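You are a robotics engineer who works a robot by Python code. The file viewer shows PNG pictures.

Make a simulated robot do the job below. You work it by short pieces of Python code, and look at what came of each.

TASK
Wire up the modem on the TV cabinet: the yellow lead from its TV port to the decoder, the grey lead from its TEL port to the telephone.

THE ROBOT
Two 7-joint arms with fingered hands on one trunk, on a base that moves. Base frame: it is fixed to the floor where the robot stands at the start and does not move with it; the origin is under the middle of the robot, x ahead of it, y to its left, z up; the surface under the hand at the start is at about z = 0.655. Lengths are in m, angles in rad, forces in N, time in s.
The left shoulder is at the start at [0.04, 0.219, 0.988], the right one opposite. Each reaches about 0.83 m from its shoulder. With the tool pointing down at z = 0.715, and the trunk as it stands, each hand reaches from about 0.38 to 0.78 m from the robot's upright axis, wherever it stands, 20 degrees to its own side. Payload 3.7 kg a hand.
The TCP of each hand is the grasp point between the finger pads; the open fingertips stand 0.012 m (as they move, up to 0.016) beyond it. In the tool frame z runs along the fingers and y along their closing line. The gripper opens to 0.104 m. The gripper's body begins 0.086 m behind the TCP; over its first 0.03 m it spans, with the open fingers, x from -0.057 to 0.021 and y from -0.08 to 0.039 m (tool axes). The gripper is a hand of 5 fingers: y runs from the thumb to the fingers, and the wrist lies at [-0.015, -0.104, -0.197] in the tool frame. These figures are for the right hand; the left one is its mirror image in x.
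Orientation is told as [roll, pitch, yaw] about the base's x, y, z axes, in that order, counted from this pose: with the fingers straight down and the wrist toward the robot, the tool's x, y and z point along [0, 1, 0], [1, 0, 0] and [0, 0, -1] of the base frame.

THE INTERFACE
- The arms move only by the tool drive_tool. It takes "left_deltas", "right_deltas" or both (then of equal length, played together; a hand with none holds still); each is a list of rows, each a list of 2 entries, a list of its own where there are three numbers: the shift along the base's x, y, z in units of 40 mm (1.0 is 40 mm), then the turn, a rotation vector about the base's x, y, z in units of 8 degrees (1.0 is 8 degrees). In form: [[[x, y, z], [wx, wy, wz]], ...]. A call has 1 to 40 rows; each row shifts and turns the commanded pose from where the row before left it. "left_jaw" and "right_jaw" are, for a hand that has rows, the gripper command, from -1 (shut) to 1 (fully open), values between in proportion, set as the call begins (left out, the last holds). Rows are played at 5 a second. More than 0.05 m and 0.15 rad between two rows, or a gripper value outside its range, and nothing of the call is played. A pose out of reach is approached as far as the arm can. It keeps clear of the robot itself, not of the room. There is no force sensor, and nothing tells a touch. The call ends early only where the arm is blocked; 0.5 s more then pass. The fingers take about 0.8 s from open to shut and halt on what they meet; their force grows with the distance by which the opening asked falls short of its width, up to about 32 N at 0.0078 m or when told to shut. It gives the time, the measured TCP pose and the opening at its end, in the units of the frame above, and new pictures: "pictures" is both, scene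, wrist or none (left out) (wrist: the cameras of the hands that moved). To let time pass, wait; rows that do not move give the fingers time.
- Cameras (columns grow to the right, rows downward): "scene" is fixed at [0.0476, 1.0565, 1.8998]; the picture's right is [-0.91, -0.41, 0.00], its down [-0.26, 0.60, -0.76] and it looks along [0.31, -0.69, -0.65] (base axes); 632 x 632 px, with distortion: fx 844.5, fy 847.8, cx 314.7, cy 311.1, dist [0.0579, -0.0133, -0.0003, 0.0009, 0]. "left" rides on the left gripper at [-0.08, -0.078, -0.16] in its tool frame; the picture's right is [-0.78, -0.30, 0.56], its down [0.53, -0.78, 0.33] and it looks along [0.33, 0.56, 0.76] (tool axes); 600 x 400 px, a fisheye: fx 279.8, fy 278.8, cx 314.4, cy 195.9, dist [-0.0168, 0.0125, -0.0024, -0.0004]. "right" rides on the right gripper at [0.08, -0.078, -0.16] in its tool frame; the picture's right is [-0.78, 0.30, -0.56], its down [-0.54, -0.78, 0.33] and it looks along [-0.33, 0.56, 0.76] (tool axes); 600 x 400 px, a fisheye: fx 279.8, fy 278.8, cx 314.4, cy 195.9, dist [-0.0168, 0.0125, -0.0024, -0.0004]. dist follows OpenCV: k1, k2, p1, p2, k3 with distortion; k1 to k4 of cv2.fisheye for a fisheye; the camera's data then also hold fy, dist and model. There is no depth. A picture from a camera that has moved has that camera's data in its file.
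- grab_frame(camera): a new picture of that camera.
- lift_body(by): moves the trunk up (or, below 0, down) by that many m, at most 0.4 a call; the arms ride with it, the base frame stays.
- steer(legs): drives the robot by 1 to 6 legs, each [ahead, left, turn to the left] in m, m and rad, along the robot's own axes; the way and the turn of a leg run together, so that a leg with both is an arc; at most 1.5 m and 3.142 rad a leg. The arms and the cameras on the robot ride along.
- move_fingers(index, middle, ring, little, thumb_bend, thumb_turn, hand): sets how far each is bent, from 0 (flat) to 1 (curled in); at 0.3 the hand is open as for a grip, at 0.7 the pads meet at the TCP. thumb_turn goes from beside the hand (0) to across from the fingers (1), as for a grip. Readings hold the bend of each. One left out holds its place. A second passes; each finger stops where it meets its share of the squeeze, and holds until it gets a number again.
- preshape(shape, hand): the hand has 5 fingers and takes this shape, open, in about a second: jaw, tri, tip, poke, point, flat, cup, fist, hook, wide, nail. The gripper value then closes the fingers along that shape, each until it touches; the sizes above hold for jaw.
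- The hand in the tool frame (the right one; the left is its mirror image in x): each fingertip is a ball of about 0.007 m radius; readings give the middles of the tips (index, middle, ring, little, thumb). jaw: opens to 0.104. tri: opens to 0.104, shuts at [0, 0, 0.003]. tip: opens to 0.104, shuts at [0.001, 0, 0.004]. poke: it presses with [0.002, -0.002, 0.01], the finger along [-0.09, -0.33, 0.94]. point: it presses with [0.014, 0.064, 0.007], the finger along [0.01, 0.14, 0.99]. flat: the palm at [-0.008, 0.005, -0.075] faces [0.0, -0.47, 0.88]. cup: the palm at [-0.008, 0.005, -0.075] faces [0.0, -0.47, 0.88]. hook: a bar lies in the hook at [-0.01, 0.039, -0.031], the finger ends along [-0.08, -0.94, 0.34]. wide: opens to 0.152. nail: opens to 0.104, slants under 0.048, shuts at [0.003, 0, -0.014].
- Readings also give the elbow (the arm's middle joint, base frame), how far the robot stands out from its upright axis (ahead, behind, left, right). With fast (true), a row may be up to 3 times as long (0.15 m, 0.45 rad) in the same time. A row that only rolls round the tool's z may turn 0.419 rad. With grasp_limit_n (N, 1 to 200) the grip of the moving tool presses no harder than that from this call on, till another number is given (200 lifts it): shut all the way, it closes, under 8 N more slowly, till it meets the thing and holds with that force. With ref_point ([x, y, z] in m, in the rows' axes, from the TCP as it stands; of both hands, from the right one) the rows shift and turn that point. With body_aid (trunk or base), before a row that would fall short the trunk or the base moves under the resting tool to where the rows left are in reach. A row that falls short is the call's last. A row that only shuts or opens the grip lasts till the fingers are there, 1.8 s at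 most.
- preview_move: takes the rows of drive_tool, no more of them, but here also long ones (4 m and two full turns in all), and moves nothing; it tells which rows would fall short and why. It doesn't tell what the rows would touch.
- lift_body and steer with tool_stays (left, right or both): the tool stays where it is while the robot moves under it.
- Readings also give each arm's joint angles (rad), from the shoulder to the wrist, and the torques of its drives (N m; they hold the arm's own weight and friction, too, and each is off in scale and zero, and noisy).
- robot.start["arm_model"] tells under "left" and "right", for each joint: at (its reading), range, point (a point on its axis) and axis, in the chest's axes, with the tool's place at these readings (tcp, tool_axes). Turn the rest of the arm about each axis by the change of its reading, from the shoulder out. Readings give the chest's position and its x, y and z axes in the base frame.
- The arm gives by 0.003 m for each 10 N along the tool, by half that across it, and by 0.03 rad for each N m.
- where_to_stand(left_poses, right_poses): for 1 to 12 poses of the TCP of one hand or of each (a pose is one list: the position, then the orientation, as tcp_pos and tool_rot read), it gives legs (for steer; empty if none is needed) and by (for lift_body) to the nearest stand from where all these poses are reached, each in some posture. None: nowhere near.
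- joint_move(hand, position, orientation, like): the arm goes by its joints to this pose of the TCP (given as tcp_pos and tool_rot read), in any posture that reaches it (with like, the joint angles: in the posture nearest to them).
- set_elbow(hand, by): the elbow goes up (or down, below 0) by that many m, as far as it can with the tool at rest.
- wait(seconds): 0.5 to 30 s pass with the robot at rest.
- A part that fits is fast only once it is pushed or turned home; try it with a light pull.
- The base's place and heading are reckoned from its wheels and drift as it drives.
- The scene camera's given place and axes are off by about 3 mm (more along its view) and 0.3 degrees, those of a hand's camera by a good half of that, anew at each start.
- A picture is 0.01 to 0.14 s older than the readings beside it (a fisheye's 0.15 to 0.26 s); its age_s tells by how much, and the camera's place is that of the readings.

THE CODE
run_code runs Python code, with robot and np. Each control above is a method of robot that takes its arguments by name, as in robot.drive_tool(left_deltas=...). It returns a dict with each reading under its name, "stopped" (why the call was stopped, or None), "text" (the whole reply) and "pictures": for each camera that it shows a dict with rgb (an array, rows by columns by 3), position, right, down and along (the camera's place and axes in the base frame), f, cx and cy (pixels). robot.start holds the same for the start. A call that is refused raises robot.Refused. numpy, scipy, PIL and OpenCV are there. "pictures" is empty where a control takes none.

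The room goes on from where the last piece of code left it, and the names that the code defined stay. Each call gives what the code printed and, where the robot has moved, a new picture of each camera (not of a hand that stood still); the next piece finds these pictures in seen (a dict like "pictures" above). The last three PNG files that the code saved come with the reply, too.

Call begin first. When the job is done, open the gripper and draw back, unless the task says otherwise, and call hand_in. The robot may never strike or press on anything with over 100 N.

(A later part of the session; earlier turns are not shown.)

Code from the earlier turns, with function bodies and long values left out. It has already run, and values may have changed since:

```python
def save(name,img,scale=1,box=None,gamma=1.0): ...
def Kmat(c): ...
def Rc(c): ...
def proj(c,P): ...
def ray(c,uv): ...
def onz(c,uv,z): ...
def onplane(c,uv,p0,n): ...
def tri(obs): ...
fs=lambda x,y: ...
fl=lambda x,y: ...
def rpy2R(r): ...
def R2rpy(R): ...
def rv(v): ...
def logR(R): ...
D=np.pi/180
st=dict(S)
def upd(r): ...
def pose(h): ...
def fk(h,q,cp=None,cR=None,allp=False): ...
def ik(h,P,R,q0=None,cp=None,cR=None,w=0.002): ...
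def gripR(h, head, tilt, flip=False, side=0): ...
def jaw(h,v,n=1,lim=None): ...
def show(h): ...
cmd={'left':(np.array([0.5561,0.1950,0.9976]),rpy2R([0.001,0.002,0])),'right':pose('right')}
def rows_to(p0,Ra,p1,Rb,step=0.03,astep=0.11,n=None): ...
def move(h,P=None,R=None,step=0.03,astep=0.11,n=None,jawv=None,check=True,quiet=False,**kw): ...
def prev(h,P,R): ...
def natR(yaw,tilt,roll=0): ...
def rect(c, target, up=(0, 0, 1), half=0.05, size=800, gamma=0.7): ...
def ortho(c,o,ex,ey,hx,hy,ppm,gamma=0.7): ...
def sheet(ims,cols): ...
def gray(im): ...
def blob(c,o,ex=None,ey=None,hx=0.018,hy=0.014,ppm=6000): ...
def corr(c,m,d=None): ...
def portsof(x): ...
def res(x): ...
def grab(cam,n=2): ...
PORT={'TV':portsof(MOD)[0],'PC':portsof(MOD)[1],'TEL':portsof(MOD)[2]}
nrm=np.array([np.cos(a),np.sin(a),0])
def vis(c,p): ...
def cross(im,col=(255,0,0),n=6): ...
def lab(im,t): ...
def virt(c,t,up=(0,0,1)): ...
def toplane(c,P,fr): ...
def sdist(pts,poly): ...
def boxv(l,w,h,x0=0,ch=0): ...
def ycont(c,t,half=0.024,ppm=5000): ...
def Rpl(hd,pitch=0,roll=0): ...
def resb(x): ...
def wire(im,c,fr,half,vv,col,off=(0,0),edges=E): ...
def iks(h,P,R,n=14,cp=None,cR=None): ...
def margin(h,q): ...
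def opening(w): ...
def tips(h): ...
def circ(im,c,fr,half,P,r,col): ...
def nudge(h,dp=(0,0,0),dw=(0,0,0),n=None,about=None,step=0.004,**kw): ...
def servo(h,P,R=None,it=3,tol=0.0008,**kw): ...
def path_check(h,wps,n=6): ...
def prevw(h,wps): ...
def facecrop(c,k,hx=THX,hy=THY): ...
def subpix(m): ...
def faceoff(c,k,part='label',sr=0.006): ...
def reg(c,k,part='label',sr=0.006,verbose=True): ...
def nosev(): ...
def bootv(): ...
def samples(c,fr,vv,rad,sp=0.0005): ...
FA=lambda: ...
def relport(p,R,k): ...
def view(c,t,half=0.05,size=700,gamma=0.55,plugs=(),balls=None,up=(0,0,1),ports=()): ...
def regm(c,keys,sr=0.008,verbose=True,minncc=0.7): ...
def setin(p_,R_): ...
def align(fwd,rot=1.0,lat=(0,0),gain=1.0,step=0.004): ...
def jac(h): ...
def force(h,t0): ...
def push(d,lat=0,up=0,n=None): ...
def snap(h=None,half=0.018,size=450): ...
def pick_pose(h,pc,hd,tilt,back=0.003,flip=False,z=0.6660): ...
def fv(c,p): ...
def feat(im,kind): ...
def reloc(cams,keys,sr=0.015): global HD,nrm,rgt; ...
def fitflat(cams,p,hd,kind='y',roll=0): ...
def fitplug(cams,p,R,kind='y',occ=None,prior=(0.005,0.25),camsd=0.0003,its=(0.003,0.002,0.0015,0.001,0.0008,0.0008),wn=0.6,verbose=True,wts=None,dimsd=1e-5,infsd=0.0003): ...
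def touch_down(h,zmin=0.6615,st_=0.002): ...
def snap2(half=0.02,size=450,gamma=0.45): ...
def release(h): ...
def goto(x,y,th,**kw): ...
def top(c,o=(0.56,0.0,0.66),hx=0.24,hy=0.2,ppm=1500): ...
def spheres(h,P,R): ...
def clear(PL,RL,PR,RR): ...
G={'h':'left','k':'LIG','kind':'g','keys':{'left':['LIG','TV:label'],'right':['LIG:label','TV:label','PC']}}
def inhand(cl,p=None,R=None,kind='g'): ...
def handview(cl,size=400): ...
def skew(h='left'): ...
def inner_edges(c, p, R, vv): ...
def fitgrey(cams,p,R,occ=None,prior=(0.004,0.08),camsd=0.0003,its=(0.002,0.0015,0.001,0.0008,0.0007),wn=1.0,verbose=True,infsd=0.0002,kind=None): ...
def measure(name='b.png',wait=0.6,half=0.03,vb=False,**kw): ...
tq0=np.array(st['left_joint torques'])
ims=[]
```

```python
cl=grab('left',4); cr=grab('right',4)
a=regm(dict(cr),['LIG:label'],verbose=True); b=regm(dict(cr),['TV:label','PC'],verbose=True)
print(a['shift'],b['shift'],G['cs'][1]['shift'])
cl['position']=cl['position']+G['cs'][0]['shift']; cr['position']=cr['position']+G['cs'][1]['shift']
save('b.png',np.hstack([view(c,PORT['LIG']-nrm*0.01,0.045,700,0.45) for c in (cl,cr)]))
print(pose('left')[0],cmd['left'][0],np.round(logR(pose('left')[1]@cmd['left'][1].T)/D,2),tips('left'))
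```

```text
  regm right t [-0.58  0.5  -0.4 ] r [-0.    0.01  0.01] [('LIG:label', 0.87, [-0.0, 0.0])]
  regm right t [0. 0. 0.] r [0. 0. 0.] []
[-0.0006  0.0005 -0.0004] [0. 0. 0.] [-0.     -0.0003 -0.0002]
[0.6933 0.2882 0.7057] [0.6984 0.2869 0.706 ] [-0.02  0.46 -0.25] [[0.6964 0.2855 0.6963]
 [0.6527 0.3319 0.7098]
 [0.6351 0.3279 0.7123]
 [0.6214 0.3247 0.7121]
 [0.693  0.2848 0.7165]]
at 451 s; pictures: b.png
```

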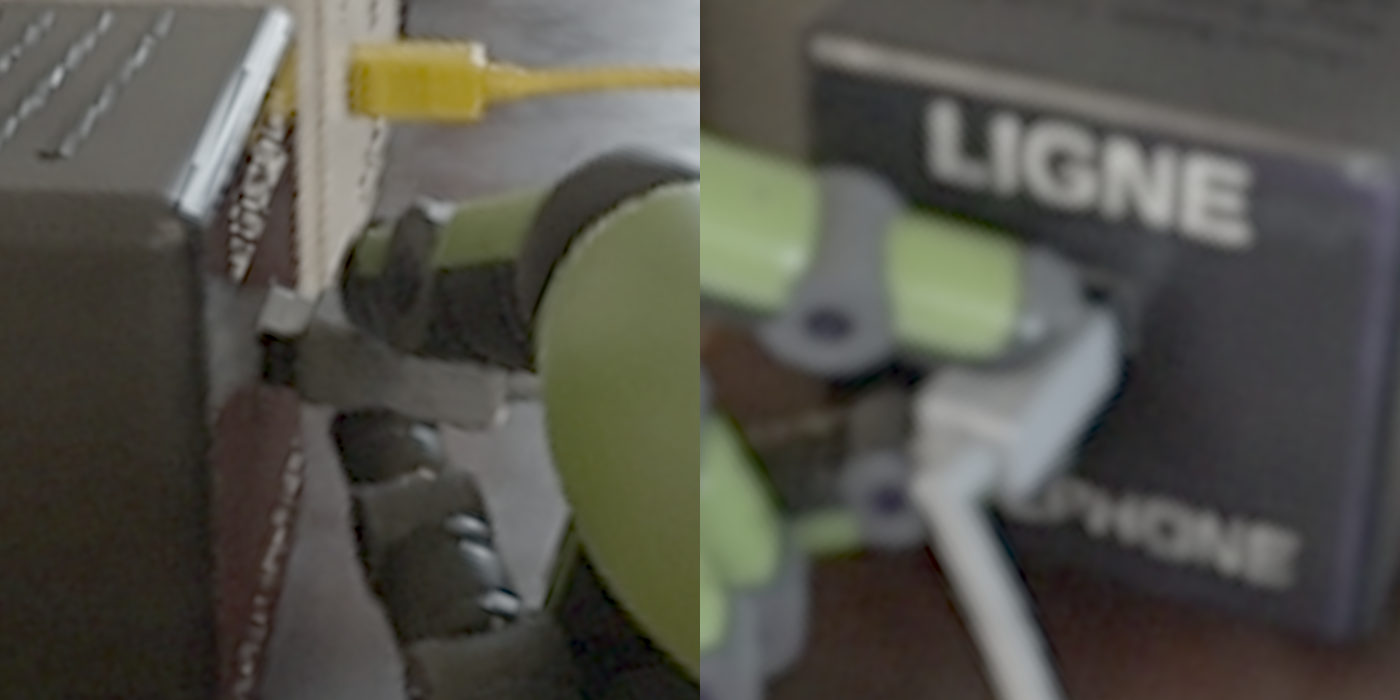

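```python
h='left'; p,Rt=pose(h); th=tips(h)[4]
F=FA()
p0=PORT['LIG']-nrm*(0.0129+0.0045); R0=G['R'].copy()
cs=[cl,cr]
p_,R_=fitgrey(cs,p0,R0,occ=[(th+[0,0,-0.001],0.009),(th-Rt[:,2]*0.01-Rt[:,1]*0.006,0.01)],wn=0,prior=(0.003,0.15))
relport(p_,R_,'LIG')
save('b.png',np.vstack([np.hstack([view(c,p_+nrm*0.005,0.025,600,0.45,plugs=pl,ports=po) for c in cs]) for pl,po in (([(p_,R_)],[PORT['LIG']]),([],[]))]))
```

```text
fit n [72, 19, 75, 66] offs [ 0.2  0.3  0.2 -0.3] infl [-0.08  0.31]
LIG tip fwd/left/up mm [ 8.33 -3.31  1.18] yaw -8.6 pitch(up) 3.6 roll -4.7
at 451 s; pictures: b.png
```

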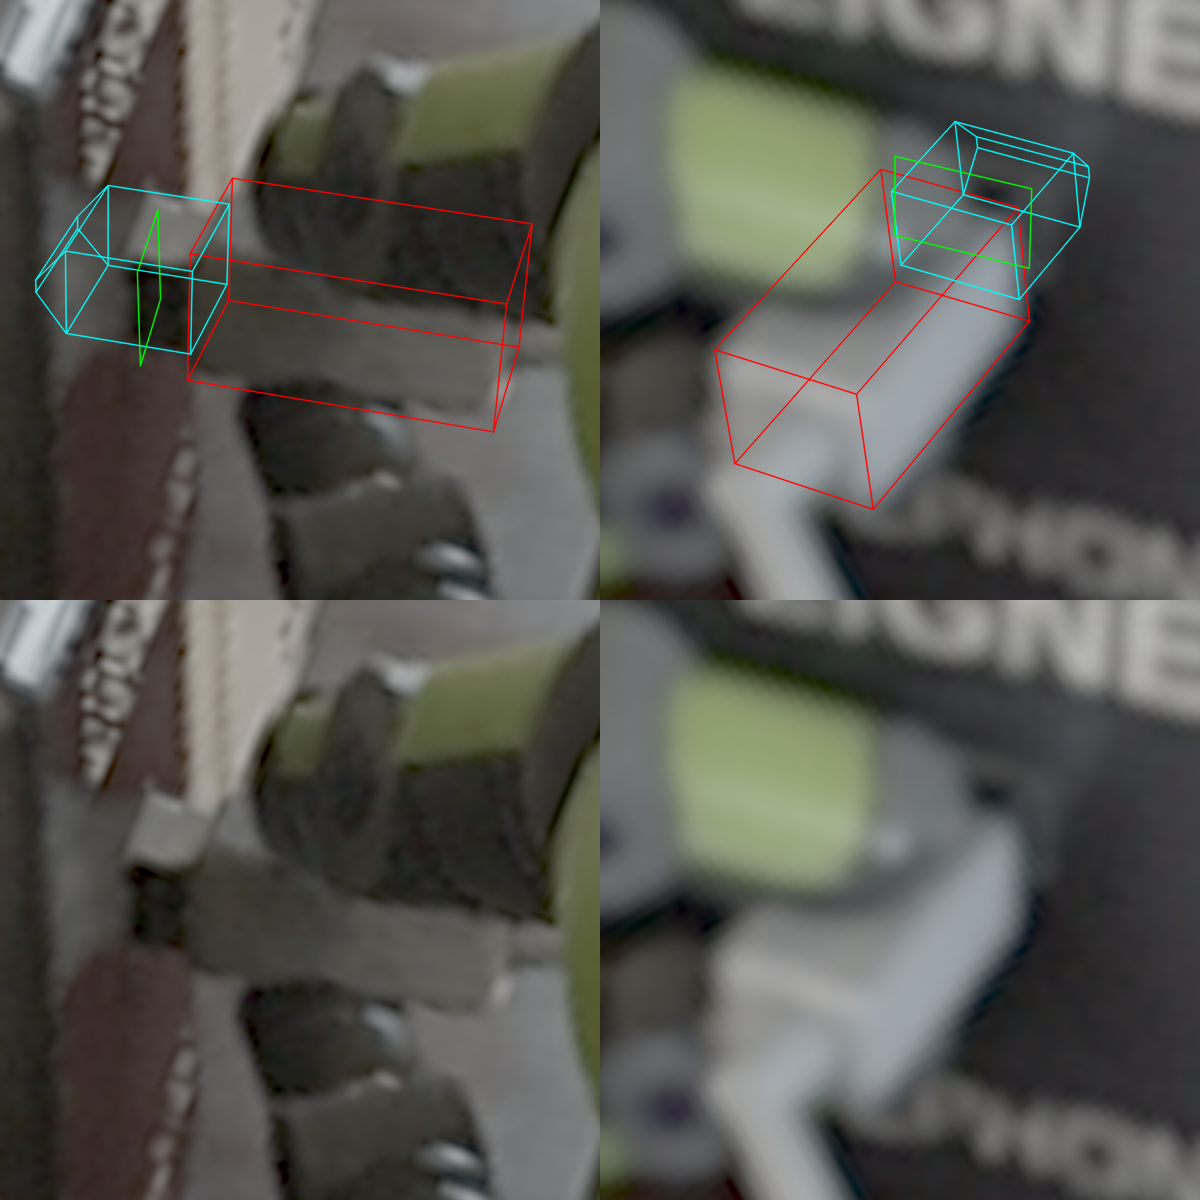

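```python
def fitin(show=True,half=0.025):
    h=G['h']; k=G['k']; cs=[]
    for i,n in enumerate(['left','right']):
        c=grab(n,4); c['position']=c['position']+G['cs'][i]['shift']
        try: c=regm(c,[k+':label'],sr=0.004,verbose=False) if n!=h else c
        except Exception as e: print(e)
        cs.append(c)
    p,Rt=pose(h); th=tips(h)[4]
    p0=G.get('pin_fit',PORT[k]-nrm*(0.0129+0.0045))
    p_,R_=fitgrey(cs,p0,G['R'].copy(),occ=[(th+[0,0,-0.001],0.009),(th-Rt[:,2]*0.01-Rt[:,1]*0.006,0.01)],wn=0,prior=(0.003,0.15))
    relport(p_,R_,k)
    if show: save('b.png',np.vstack([np.hstack([view(c,PORT[k]-nrm*0.012,half,600,0.45,plugs=pl,ports=po) for c in cs]) for pl,po in (([(p_,R_)],[PORT[k]]),([],[]))]))
    return p_,R_
push(-0.003,lat=-0.001)
push(0.0,lat=-0.0015,up=0.0005)
upd(robot.wait(seconds=0.5))
fitin()
```

```text
!! off time_s: 452.1
left_tcp_pos: [0.6932, 0.2879, 0.706]
left_tool_rot: [-0.937, 1.501, 1.244]
left_width: 0.0014
left_shape: tip
left_bend: [0.66, 1.0, 1.0, 1.0, 0.67, 1.0]
left_fingertips: [[-0.0008, 0.0092, 0.0052], [0.0087, -0.0027, -0.0599], [0.0248, -0.0053, -0.066], [0.0379, -0.0056, -0.0713], [0.0016, -0.011, 0.0022]]
left_joint angles: [0.866, 0.71, -0.712, 0.942, 1.703, -0.977, 1.998]
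left_jo
  push -0.003 pos [-17.1   9.6   0.5] lag [0. 0. 0.] F [13.2 -3.8 -2.4] w 0.0014
  push 0.0 pos [-17.4   9.5   0.5] lag [-0.3  1.4 -0.5] F [10.6 -3.7 -1.2] w 0.0014
  fit n [56, 23, 70, 50] offs [-0.1 -0.1 -0.1  0.1] infl [-0.14 -0.12]
LIG tip fwd/left/up mm [ 7.67  0.39 -4.89] yaw 1.8 pitch(up) -11.8 roll -4.9
at 453 s; pictures: scene, b.png
```

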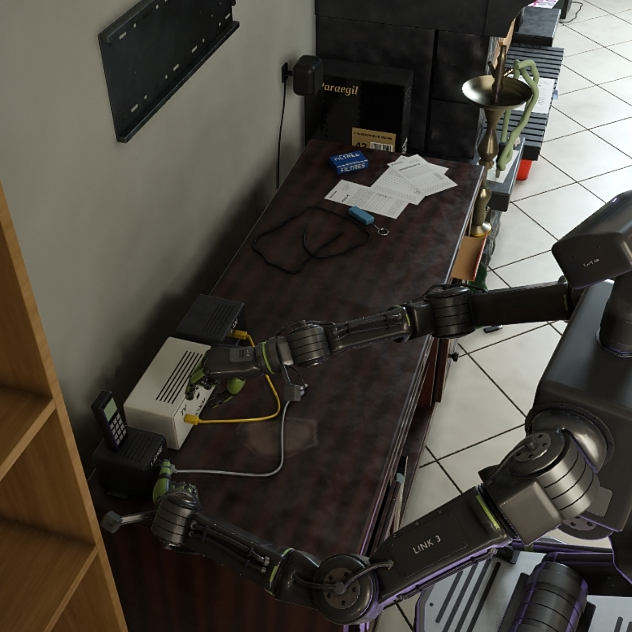

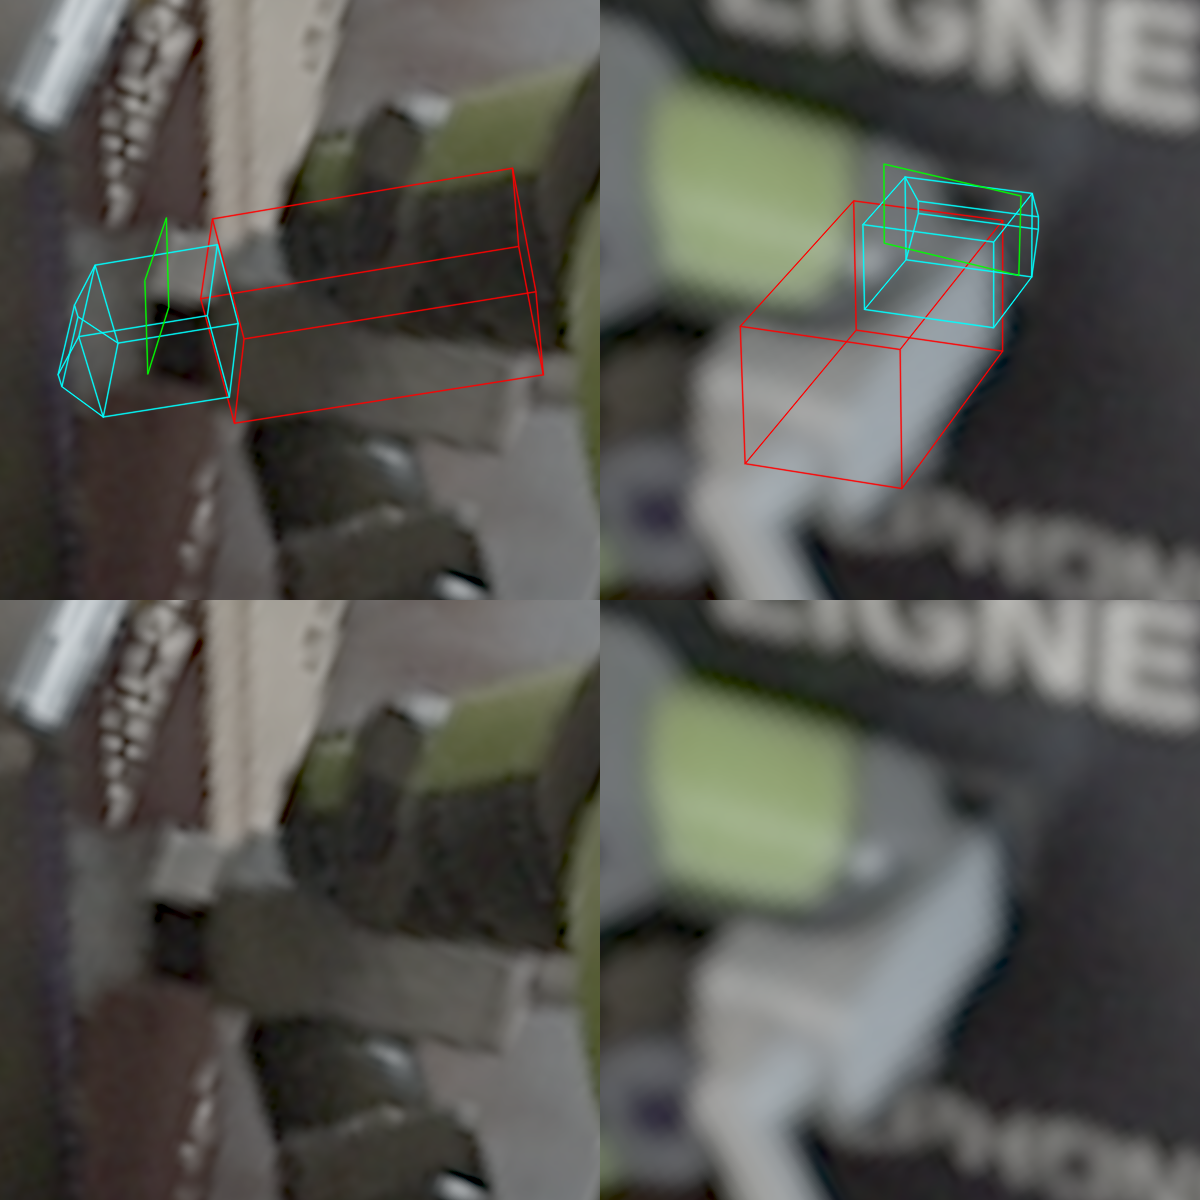

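```python
def pushv(d,lat=0,up=0,n=None):
    h=G['h']; r=nudge(h,FA()@np.array([d,lat,up]),step=0.001,n=n)
    print('  push',d,'pos',np.round((pose(h)[0]-PORT[G['k']])@FA()*1e3,1),'lag',np.round((pose(h)[0]-cmd[h][0])@FA()*1e3,1),'F',force(h,tq0),'w',st[h+'_width'],'stopped',r.get('stopped'))
ims=[snap2(0.025)]
pushv(-0.001,lat=-0.0015,up=0.0003); upd(robot.wait(seconds=0.5)); ims.append(snap2(0.025))
save('b.png',np.hstack(ims))
```

```text
push -0.001 pos [-18.5   9.    0.5] lag [-0.4  2.4 -0.8] F [ 8.1 -5.3 -0.8] w 0.0012 stopped None
at 454 s; pictures: scene, b.png
```

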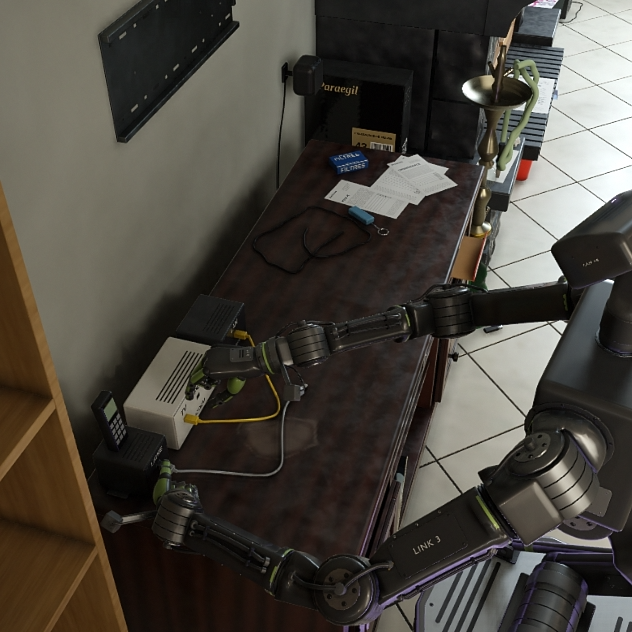

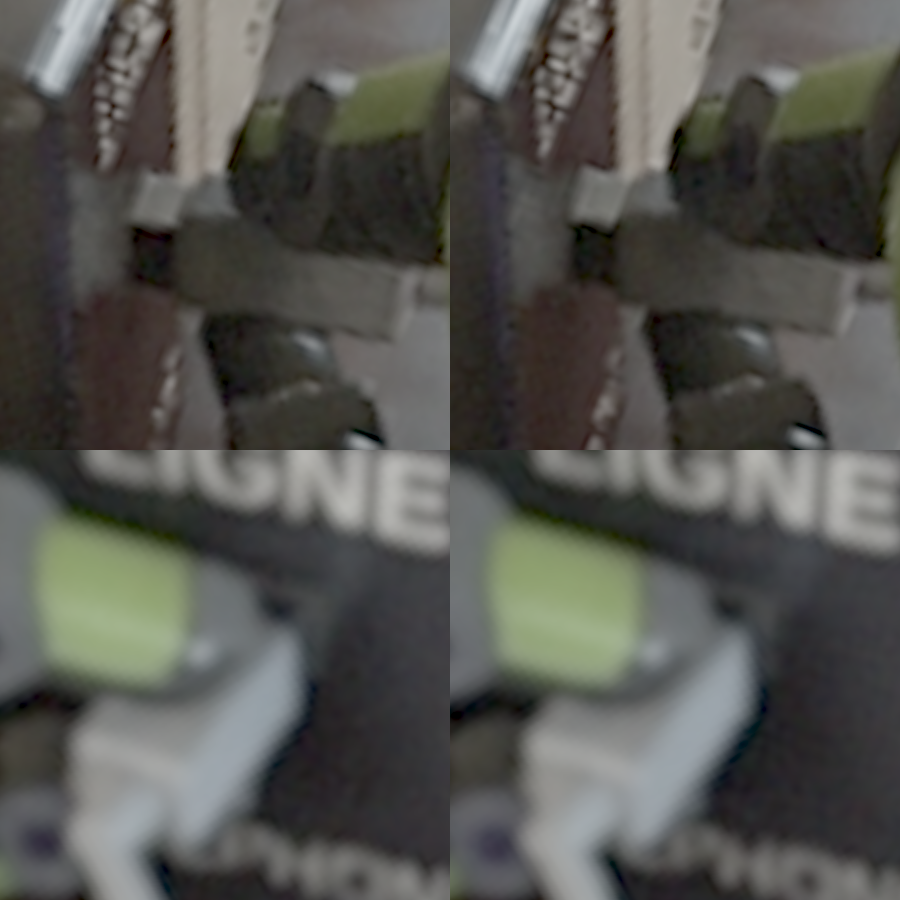

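```python
def Rport(yaw=0,pitch=0,roll=0):
    F=FA(); s_=np.sign(G['R'][:,2]@F[:,1]); Rd=np.array([nrm,np.cross(s_*F[:,1],nrm),s_*F[:,1]]).T
    return rv(F[:,2]*yaw*D)@rv(-F[:,1]*pitch*D)@rv(F[:,0]*roll*D)@Rd
def fitin(yaw=0,pitch=0,out=0.005,show=True,half=0.025,cs=None):
    h=G['h']; k=G['k']
    if cs is None:
        cs=[]
        for i,n in enumerate(['left','right']):
            c=grab(n,4); c['position']=c['position']+G['cs'][i]['shift']
            try: c=regm(c,[k+':label'],sr=0.004,verbose=False) if n!=h else c
            except Exception as e: print(e)
            cs.append(c)
    G['cs2']=cs
    p,Rt=pose(h); th=tips(h)[4]; R0=Rport(yaw,pitch)
    p0=PORT[k]+nrm*0.003-R0[:,0]*(0.0129+out+0.003)
    p_,R_=fitgrey(cs,p0,R0,occ=[(th+[0,0,-0.001],0.009),(th-Rt[:,2]*0.01-Rt[:,1]*0.006,0.01),(th-Rt[:,2]*0.02-Rt[:,1]*0.008,0.011)],wn=0,prior=(0.002,0.08),its=(0.0012,0.001,0.0008,0.0007),camsd=0.0008)
    relport(p_,R_,k)
    if show: save('b.png',np.vstack([np.hstack([view(c,PORT[k]-nrm*0.012,half,600,0.45,plugs=pl,ports=po) for c in cs]) for pl,po in (([(p_,R_)],[PORT[k]]),([],[]))]))
    return p_,R_
_=fitin(-6,3)
_=fitin(-2,3,cs=G['cs2'],show=False)
_=fitin(-9,0,cs=G['cs2'],show=False)
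```

```text
  fit n [41, 22, 67, 55] offs [ 0.1  0.1  0.  -0.2] infl [0.01 0.12]
LIG tip fwd/left/up mm [ 8.47 -1.44  0.23] yaw -6.4 pitch(up) 3.2 roll -4.0
  fit n [43, 17, 74, 52] offs [ 0.1  0.1  0.1 -0.2] infl [ 0.02 -0.01]
LIG tip fwd/left/up mm [ 8.56 -1.63  0.06] yaw -5.3 pitch(up) 2.8 roll -4.4
  fit n [43, 19, 68, 48] offs [ 0.1  0.1 -0.1 -0.3] infl [0.02 0.15]
LIG tip fwd/left/up mm [ 8.13 -2.1  -0.03] yaw -9.1 pitch(up) 1.1 roll -4.6
at 454 s; pictures: b.png
```

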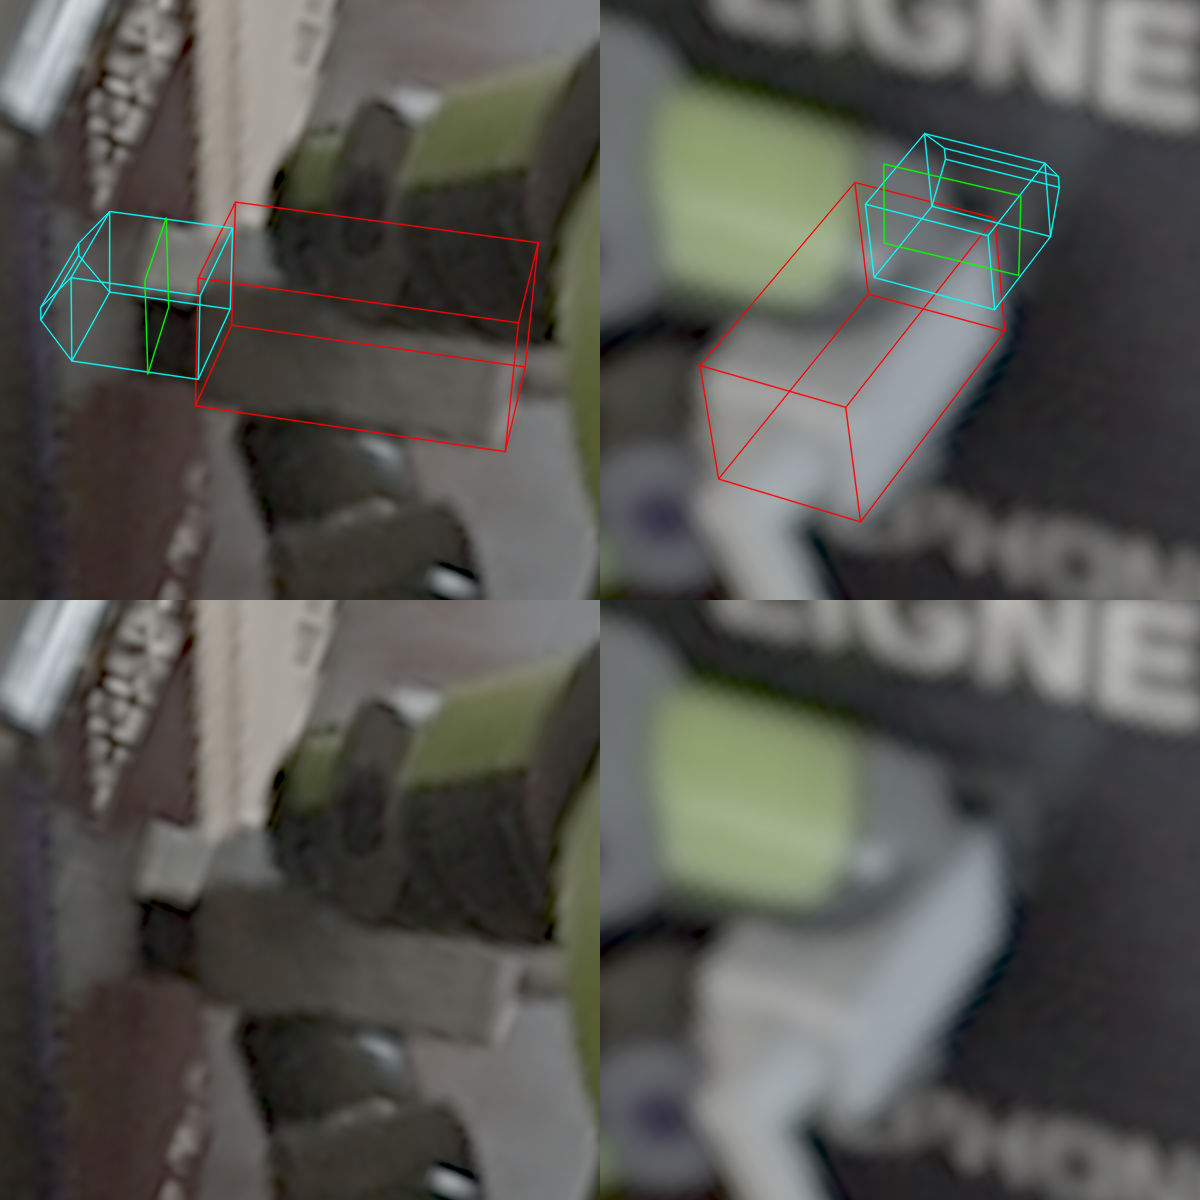

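```python
F=FA(); h='left'
ab=cmd[h][0]+cmd[h][1]@np.array([0,-0.001,0.004])
w=F[:,2]*6*D+F[:,1]*2.5*D+F[:,0]*2.5*D
r=nudge(h,(0,0,0),w,about=ab,n=6); print(r.get('stopped'))
upd(robot.wait(seconds=0.5))
print('pos',np.round((pose(h)[0]-PORT[G['k']])@FA()*1e3,1),'lag',np.round((pose(h)[0]-cmd[h][0])@FA()*1e3,1),'F',force(h,tq0))
_=fitin(-2,1)
_=fitin(-6,3,cs=G['cs2'],show=False)
_=fitin(2,0,cs=G['cs2'],show=False)
```

```text
None
pos [-18.2   7.1   0.6] lag [ 0.1  0.1 -0.6] F [16.6 -4.  -4. ]
  fit n [39, 20, 70, 55] offs [ 0.2  0.3  0.1 -0.3] infl [0.04 0.09]
LIG tip fwd/left/up mm [ 8.56 -1.19 -0.08] yaw -2.8 pitch(up) 0.9 roll -4.6
  fit n [35, 25, 72, 57] offs [ 0.   0.2 -0.1 -0.2] infl [0.06 0.07]
LIG tip fwd/left/up mm [ 8.14 -1.97  1.67] yaw -6.3 pitch(up) 6.3 roll -4.8
  fit n [39, 21, 68, 50] offs [ 0.3  0.3  0.2 -0.4] infl [0.04 0.01]
LIG tip fwd/left/up mm [ 8.79 -0.72 -0.4 ] yaw -0.3 pitch(up) 0.2 roll -5.0
at 456 s; pictures: scene, left, b.png
```

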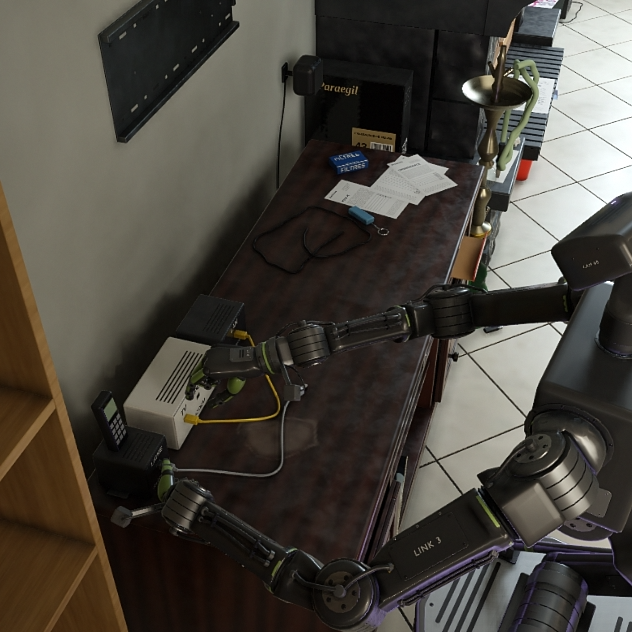

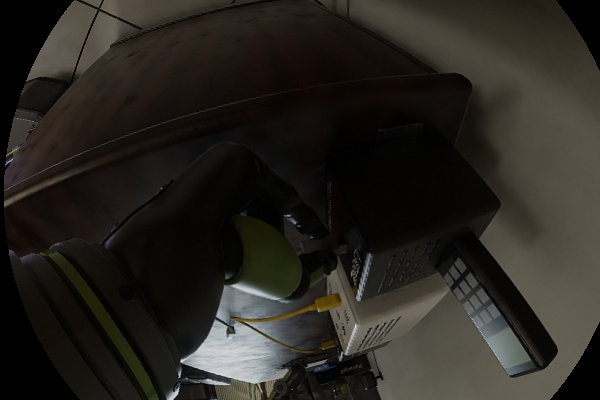

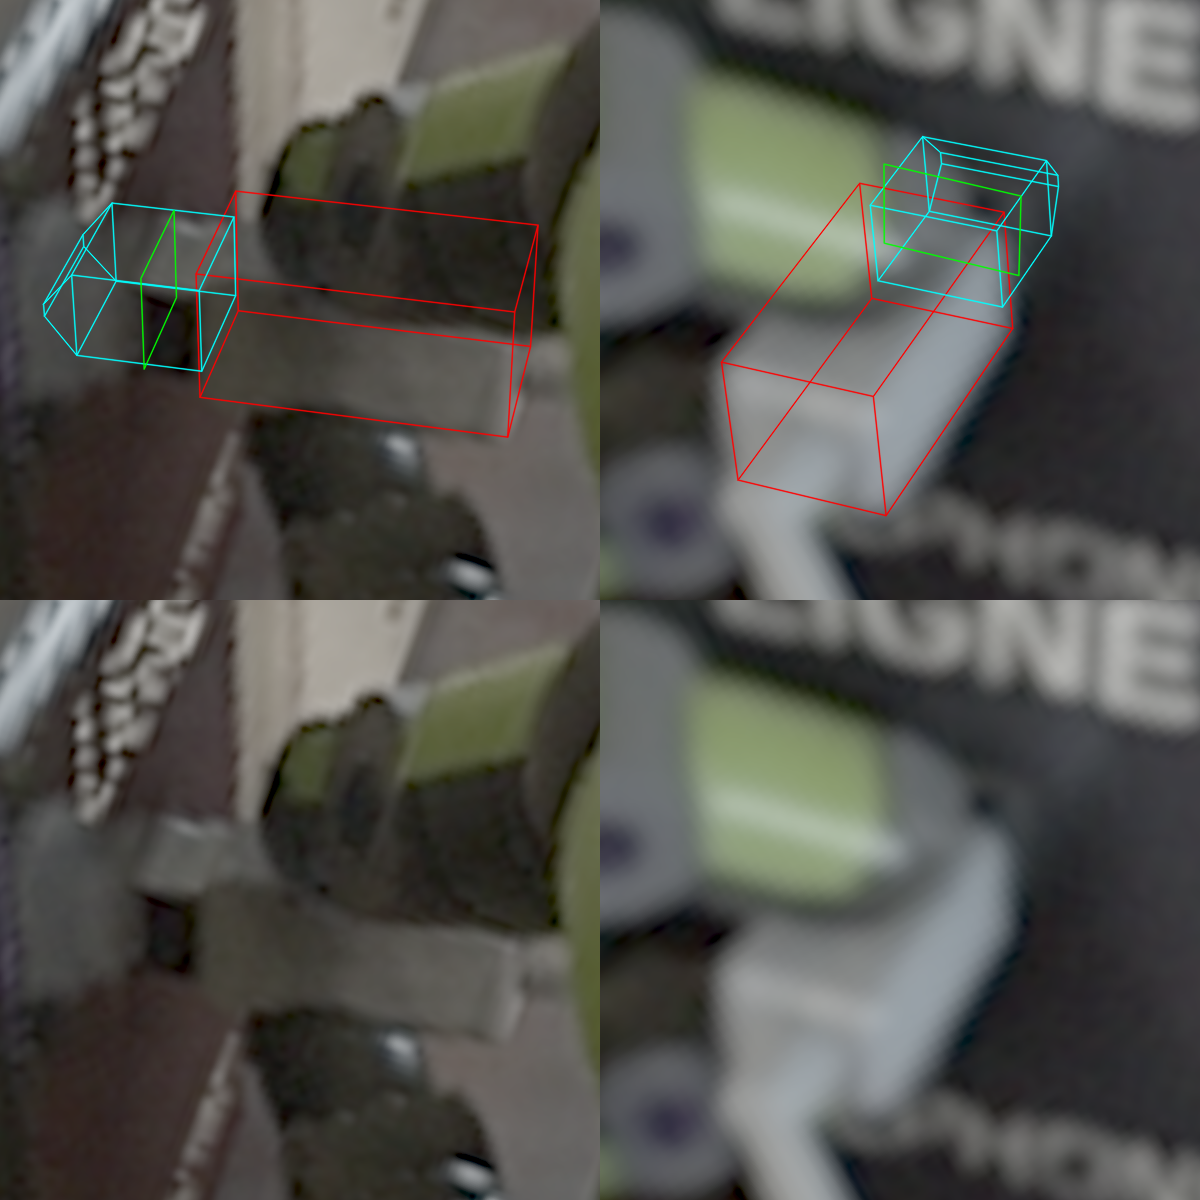

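```python
ims=[]
for i in range(3):
    pushv(0.002,lat=-0.0002); ims.append(snap2(0.025))
save('b.png',np.hstack(ims))
```

```text
push 0.002 pos [-17.6   7.3   3.1] lag [-1.4  0.5  1.9] F [21.1 -4.5 -4.3] w 0.0012 stopped None
  push 0.002 pos [-16.6   7.4   0.3] lag [-2.4  0.8 -0.9] F [25.4 -5.5 -5.6] w 0.0012 stopped None
  push 0.002 pos [-15.    7.7   0.9] lag [-2.7  1.3 -0.3] F [26.  -6.2 -6.3] w 0.0013 stopped None
at 459 s; pictures: scene, left, b.png
```

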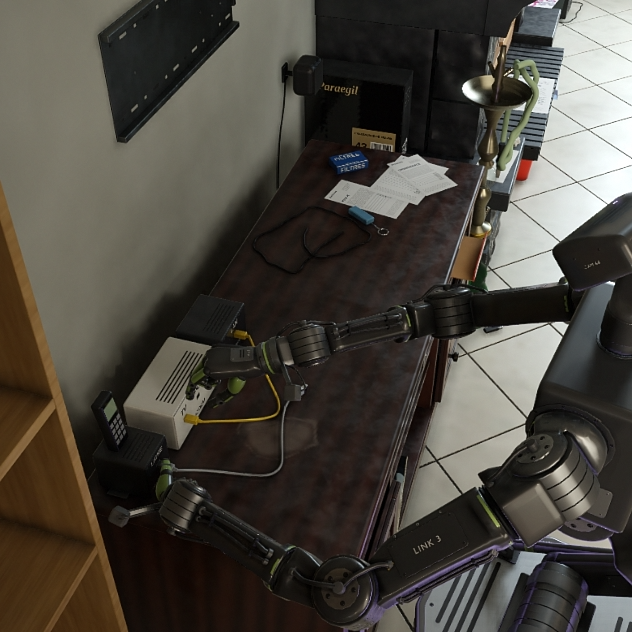

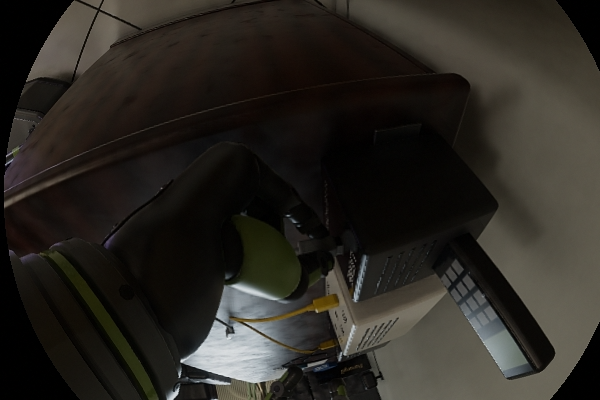

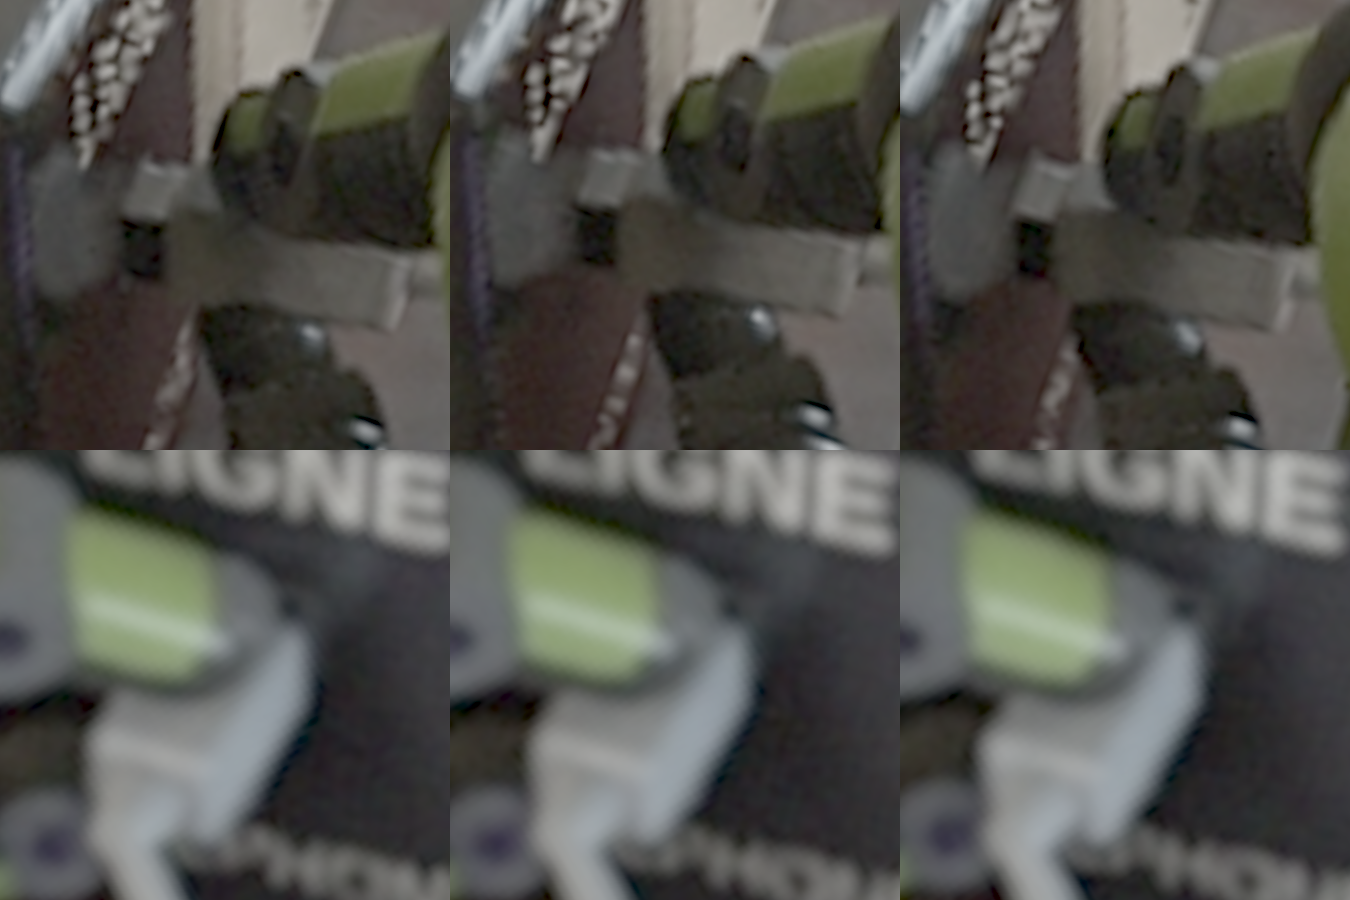

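```python
pushv(-0.0045,lat=0.0003)
jaw('left',opening(0.022),5); upd(robot.wait(seconds=0.5))
print(st['left_width'],force('left',tq0),(tips('left')[[0,4]]-PORT['LIG'])@FA()*1e3)
p_,R_=fitin(-2,1,out=0.004,half=0.035)
```

```text
  push -0.0045 pos [-16.2   7.7   2.1] lag [0.5 1.  0.9] F [12.2 -3.8 -5. ] w 0.0013 stopped None
0.0204 [ 7.  -2.4 -2.5] [[ -6.5578 -12.687   -0.8031]
 [-28.3376  18.4715   3.1315]]
  fit n [67, 38, 107, 63] offs [ 0.1 -0.1 -0.1  0. ] infl [0.05 0.5 ]
LIG tip fwd/left/up mm [ 9.12 -1.06 -0.31] yaw -2.2 pitch(up) 0.9 roll -5.6
at 462 s; pictures: scene, left, b.png
```

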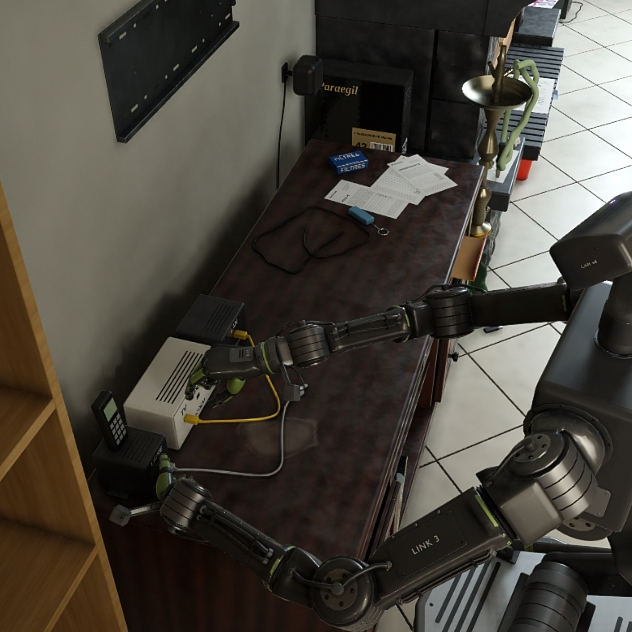

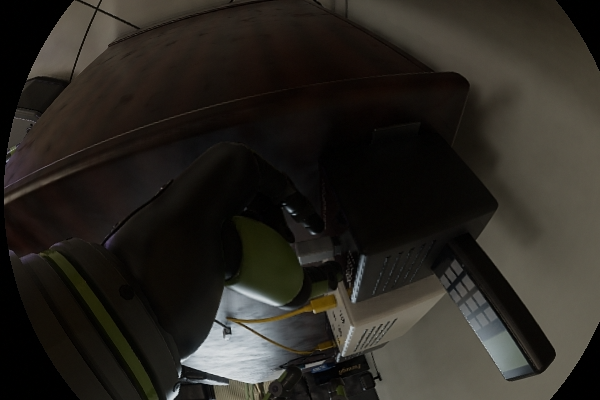

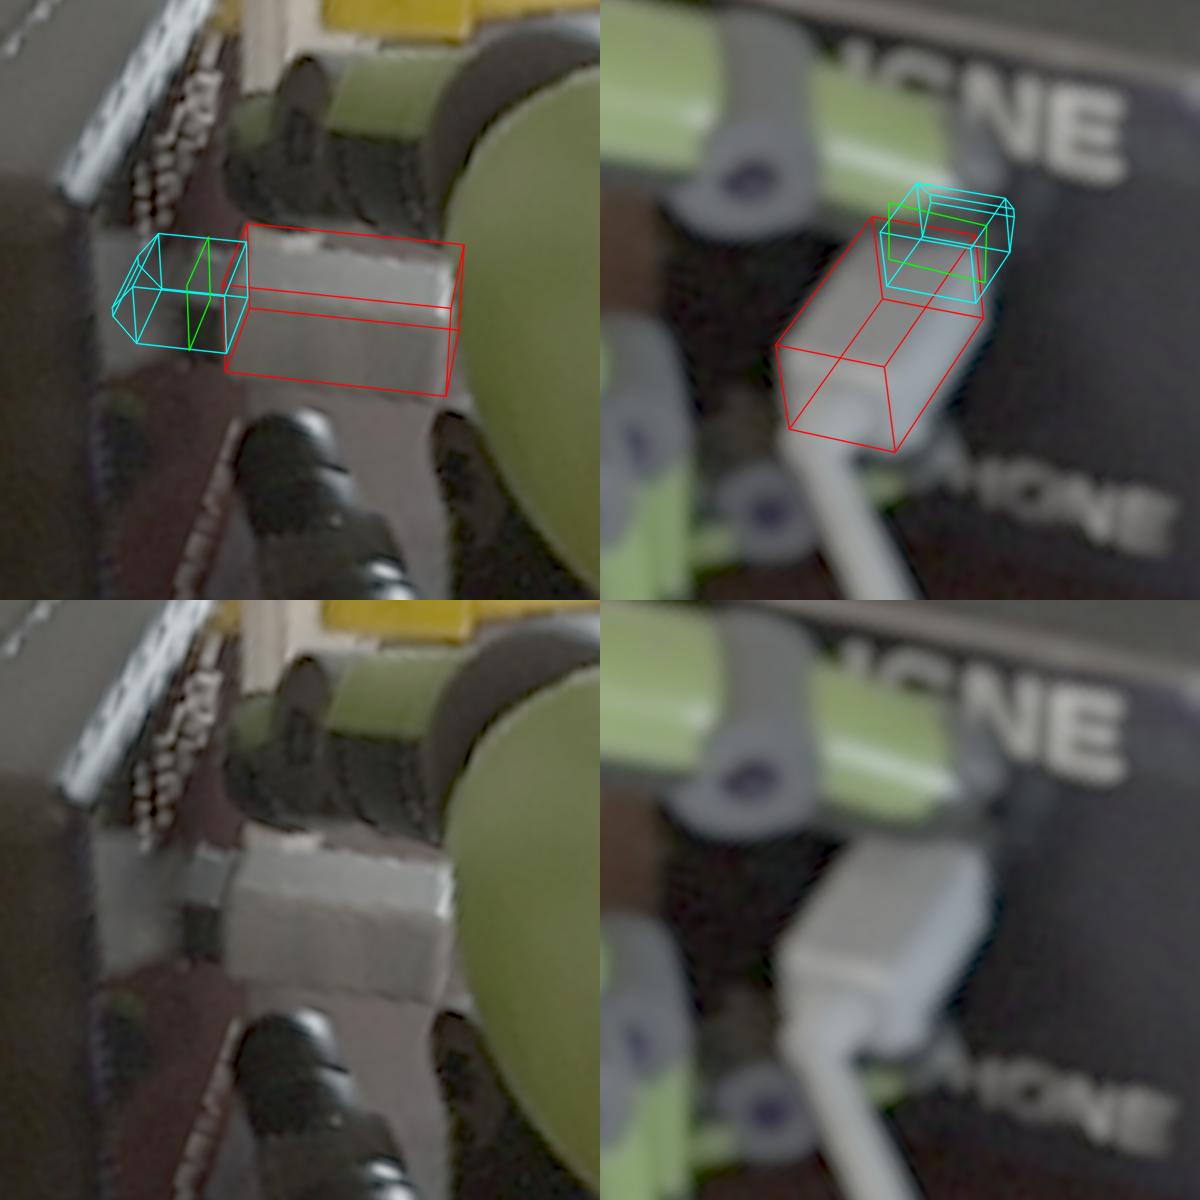

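```python
print(st['left_tool_rot'],st['left_tcp_pos'],st['left_fingertips'])
print(np.round(pose('left')[1],3)); print(np.round(cmd['left'][1],3)); print(np.round(FA(),3))
print(tips('left'))
print(fk('left',np.array(st['left_joint angles'])) if 'fk' in globals() else None)
```

```text
[-0.449, 1.462, 1.836] [0.6961, 0.284, 0.7063] [[0.0001, 0.0194, 0.0042], [0.0092, -0.0036, -0.0471], [0.0244, -0.0071, -0.0553], [0.037, -0.0079, -0.0617], [-0.0007, -0.0188, 0.0033]]
[[-0.074  0.674 -0.735]
 [ 0.045 -0.734 -0.678]
 [-0.996 -0.083  0.024]]
[[-0.08   0.673 -0.736]
 [ 0.044 -0.735 -0.677]
 [-0.996 -0.086  0.029]]
[[ 0.994 -0.108  0.   ]
 [ 0.108  0.994  0.   ]
 [ 0.    -0.     1.   ]]
[[0.7061 0.2669 0.7047]
 [0.7276 0.319  0.6963]
 [0.7302 0.3278 0.6812]
 [0.7334 0.3333 0.6686]
 [0.6811 0.2955 0.7086]]
(array([0.6956, 0.2848, 0.7077]), array([[-0.7555, -0.0266,  0.6546],
       [-0.6534,  0.1038, -0.7499],
       [-0.048 , -0.9943, -0.0957]]))
at 462 s; pictures: none, as the robot has not moved
```

```python
R0bad=R0.copy(); R0=np.array([[0,1,0],[1,0,0],[0,0,-1.]])
cmd['left']=(cmd['left'][0],cmd['left'][1]@R0bad.T@R0)
print(np.round(pose('left')[1],3),np.round(logR(pose('left')[1]@cmd['left'][1].T)/D,2),np.round(logR(pose('right')[1]@cmd['right'][1].T)/D,2))
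import types,dis
used={}
def names(co):
    s={i.argval for i in dis.get_instructions(co) if i.opname=='LOAD_GLOBAL'}
    for c_ in co.co_consts:
        if isinstance(c_,types.CodeType): s|=names(c_)
    return s
for n_,f_ in list(globals().items()):
    if isinstance(f_,types.FunctionType) and f_.__globals__ is globals():
        for g_ in names(f_.__code__):
            if g_ in globals() and not callable(globals()[g_]) and not isinstance(globals()[g_],types.ModuleType): used.setdefault(g_,[]).append(n_)
for k_,v_ in used.items(): print(k_,v_[:6])
print((tips('left')[[0,4]]-PORT['LIG'])@FA()*1e3)
```

```text
[[-0.756 -0.028  0.654]
 [-0.653  0.105 -0.75 ]
 [-0.047 -0.994 -0.098]] [ 0.05 -0.35  0.05] [-0.17 -0.09 -0.2 ]
R0 ['rpy2R', 'R2rpy', 'gripR', 'natR']
st ['upd', 'pose', 'fk', 'ik', 'show', 'move']
AM ['fk', 'ik', 'iks', 'margin']
D ['gripR', 'rows_to', 'move', 'natR', 'pick_pose', 'fitplug']
robot ['jaw', 'move', 'prev', '_grab', 'prevw', 'measure']
cmd ['move', 'prev', '_grab', 'nudge', 'servo', 'path_check']
MNT ['grab']
rgt ['blob', 'view', 'facecrop', 'faceoff', 'FA', 'reloc']
dn ['blob', 'view', 'facecrop', 'faceoff']
obs ['res']
ALL ['res']
data ['resb']
rng ['iks']
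BODY ['view', 'nosev', 'bootv', 'fitplug', 'relport', 'align']
E ['view', 'inner_edges']
PORT ['facecrop', 'reg', 'relport', 'regm', 'measure', 'align']
TP ['facecrop', 'faceoff']
THX ['faceoff']
TPL ['faceoff']
THY ['faceoff']
RB ['fitplug', 'fitgrey']
nrm ['FA', 'measure', 'align', 'snap', 'reloc', 'snap2']
G ['setin', 'measure', 'align', 'push', 'snap', 'snap2']
tq0 ['push', 'pushv']
R0_ ['fv']
p0_ ['fv']
HD ['reloc']
[[-12.6531   3.9696 -18.9009]
 [-11.8593   1.0613  19.199 ]]
at 462 s; pictures: none, as the robot has not moved
```

```python
F=FA()
nudge('left',F@np.array([-0.0255,-0.002,-0.0005]),step=0.005); upd(robot.wait(seconds=0.5))
print((tips('left')[[0,4]]-PORT['LIG'])@FA()*1e3)
def look(k='LIG',back=0.025,half=0.035,size=600,plug=None):
    out=[]
    for i,n in enumerate(['left','right']):
        c=grab(n,3); c['position']=c['position']+G['cs'][i]['shift']
        out.append(np.vstack([view(c,PORT[k]-nrm*back,half,size,0.45,balls=tips(G['h'])[[0,4]]+(G['cs'][0]['shift']),plugs=[plug] if plug else []),view(c,PORT[k]-nrm*back,half,size,0.45)]))
    save('b.png',np.hstack(out))
look(plug=(p_,R_))
```

```text
[[-38.0039   1.9685 -17.8972]
 [-37.2203  -0.8637  20.2086]]
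at 465 s; pictures: scene, left, b.png
```

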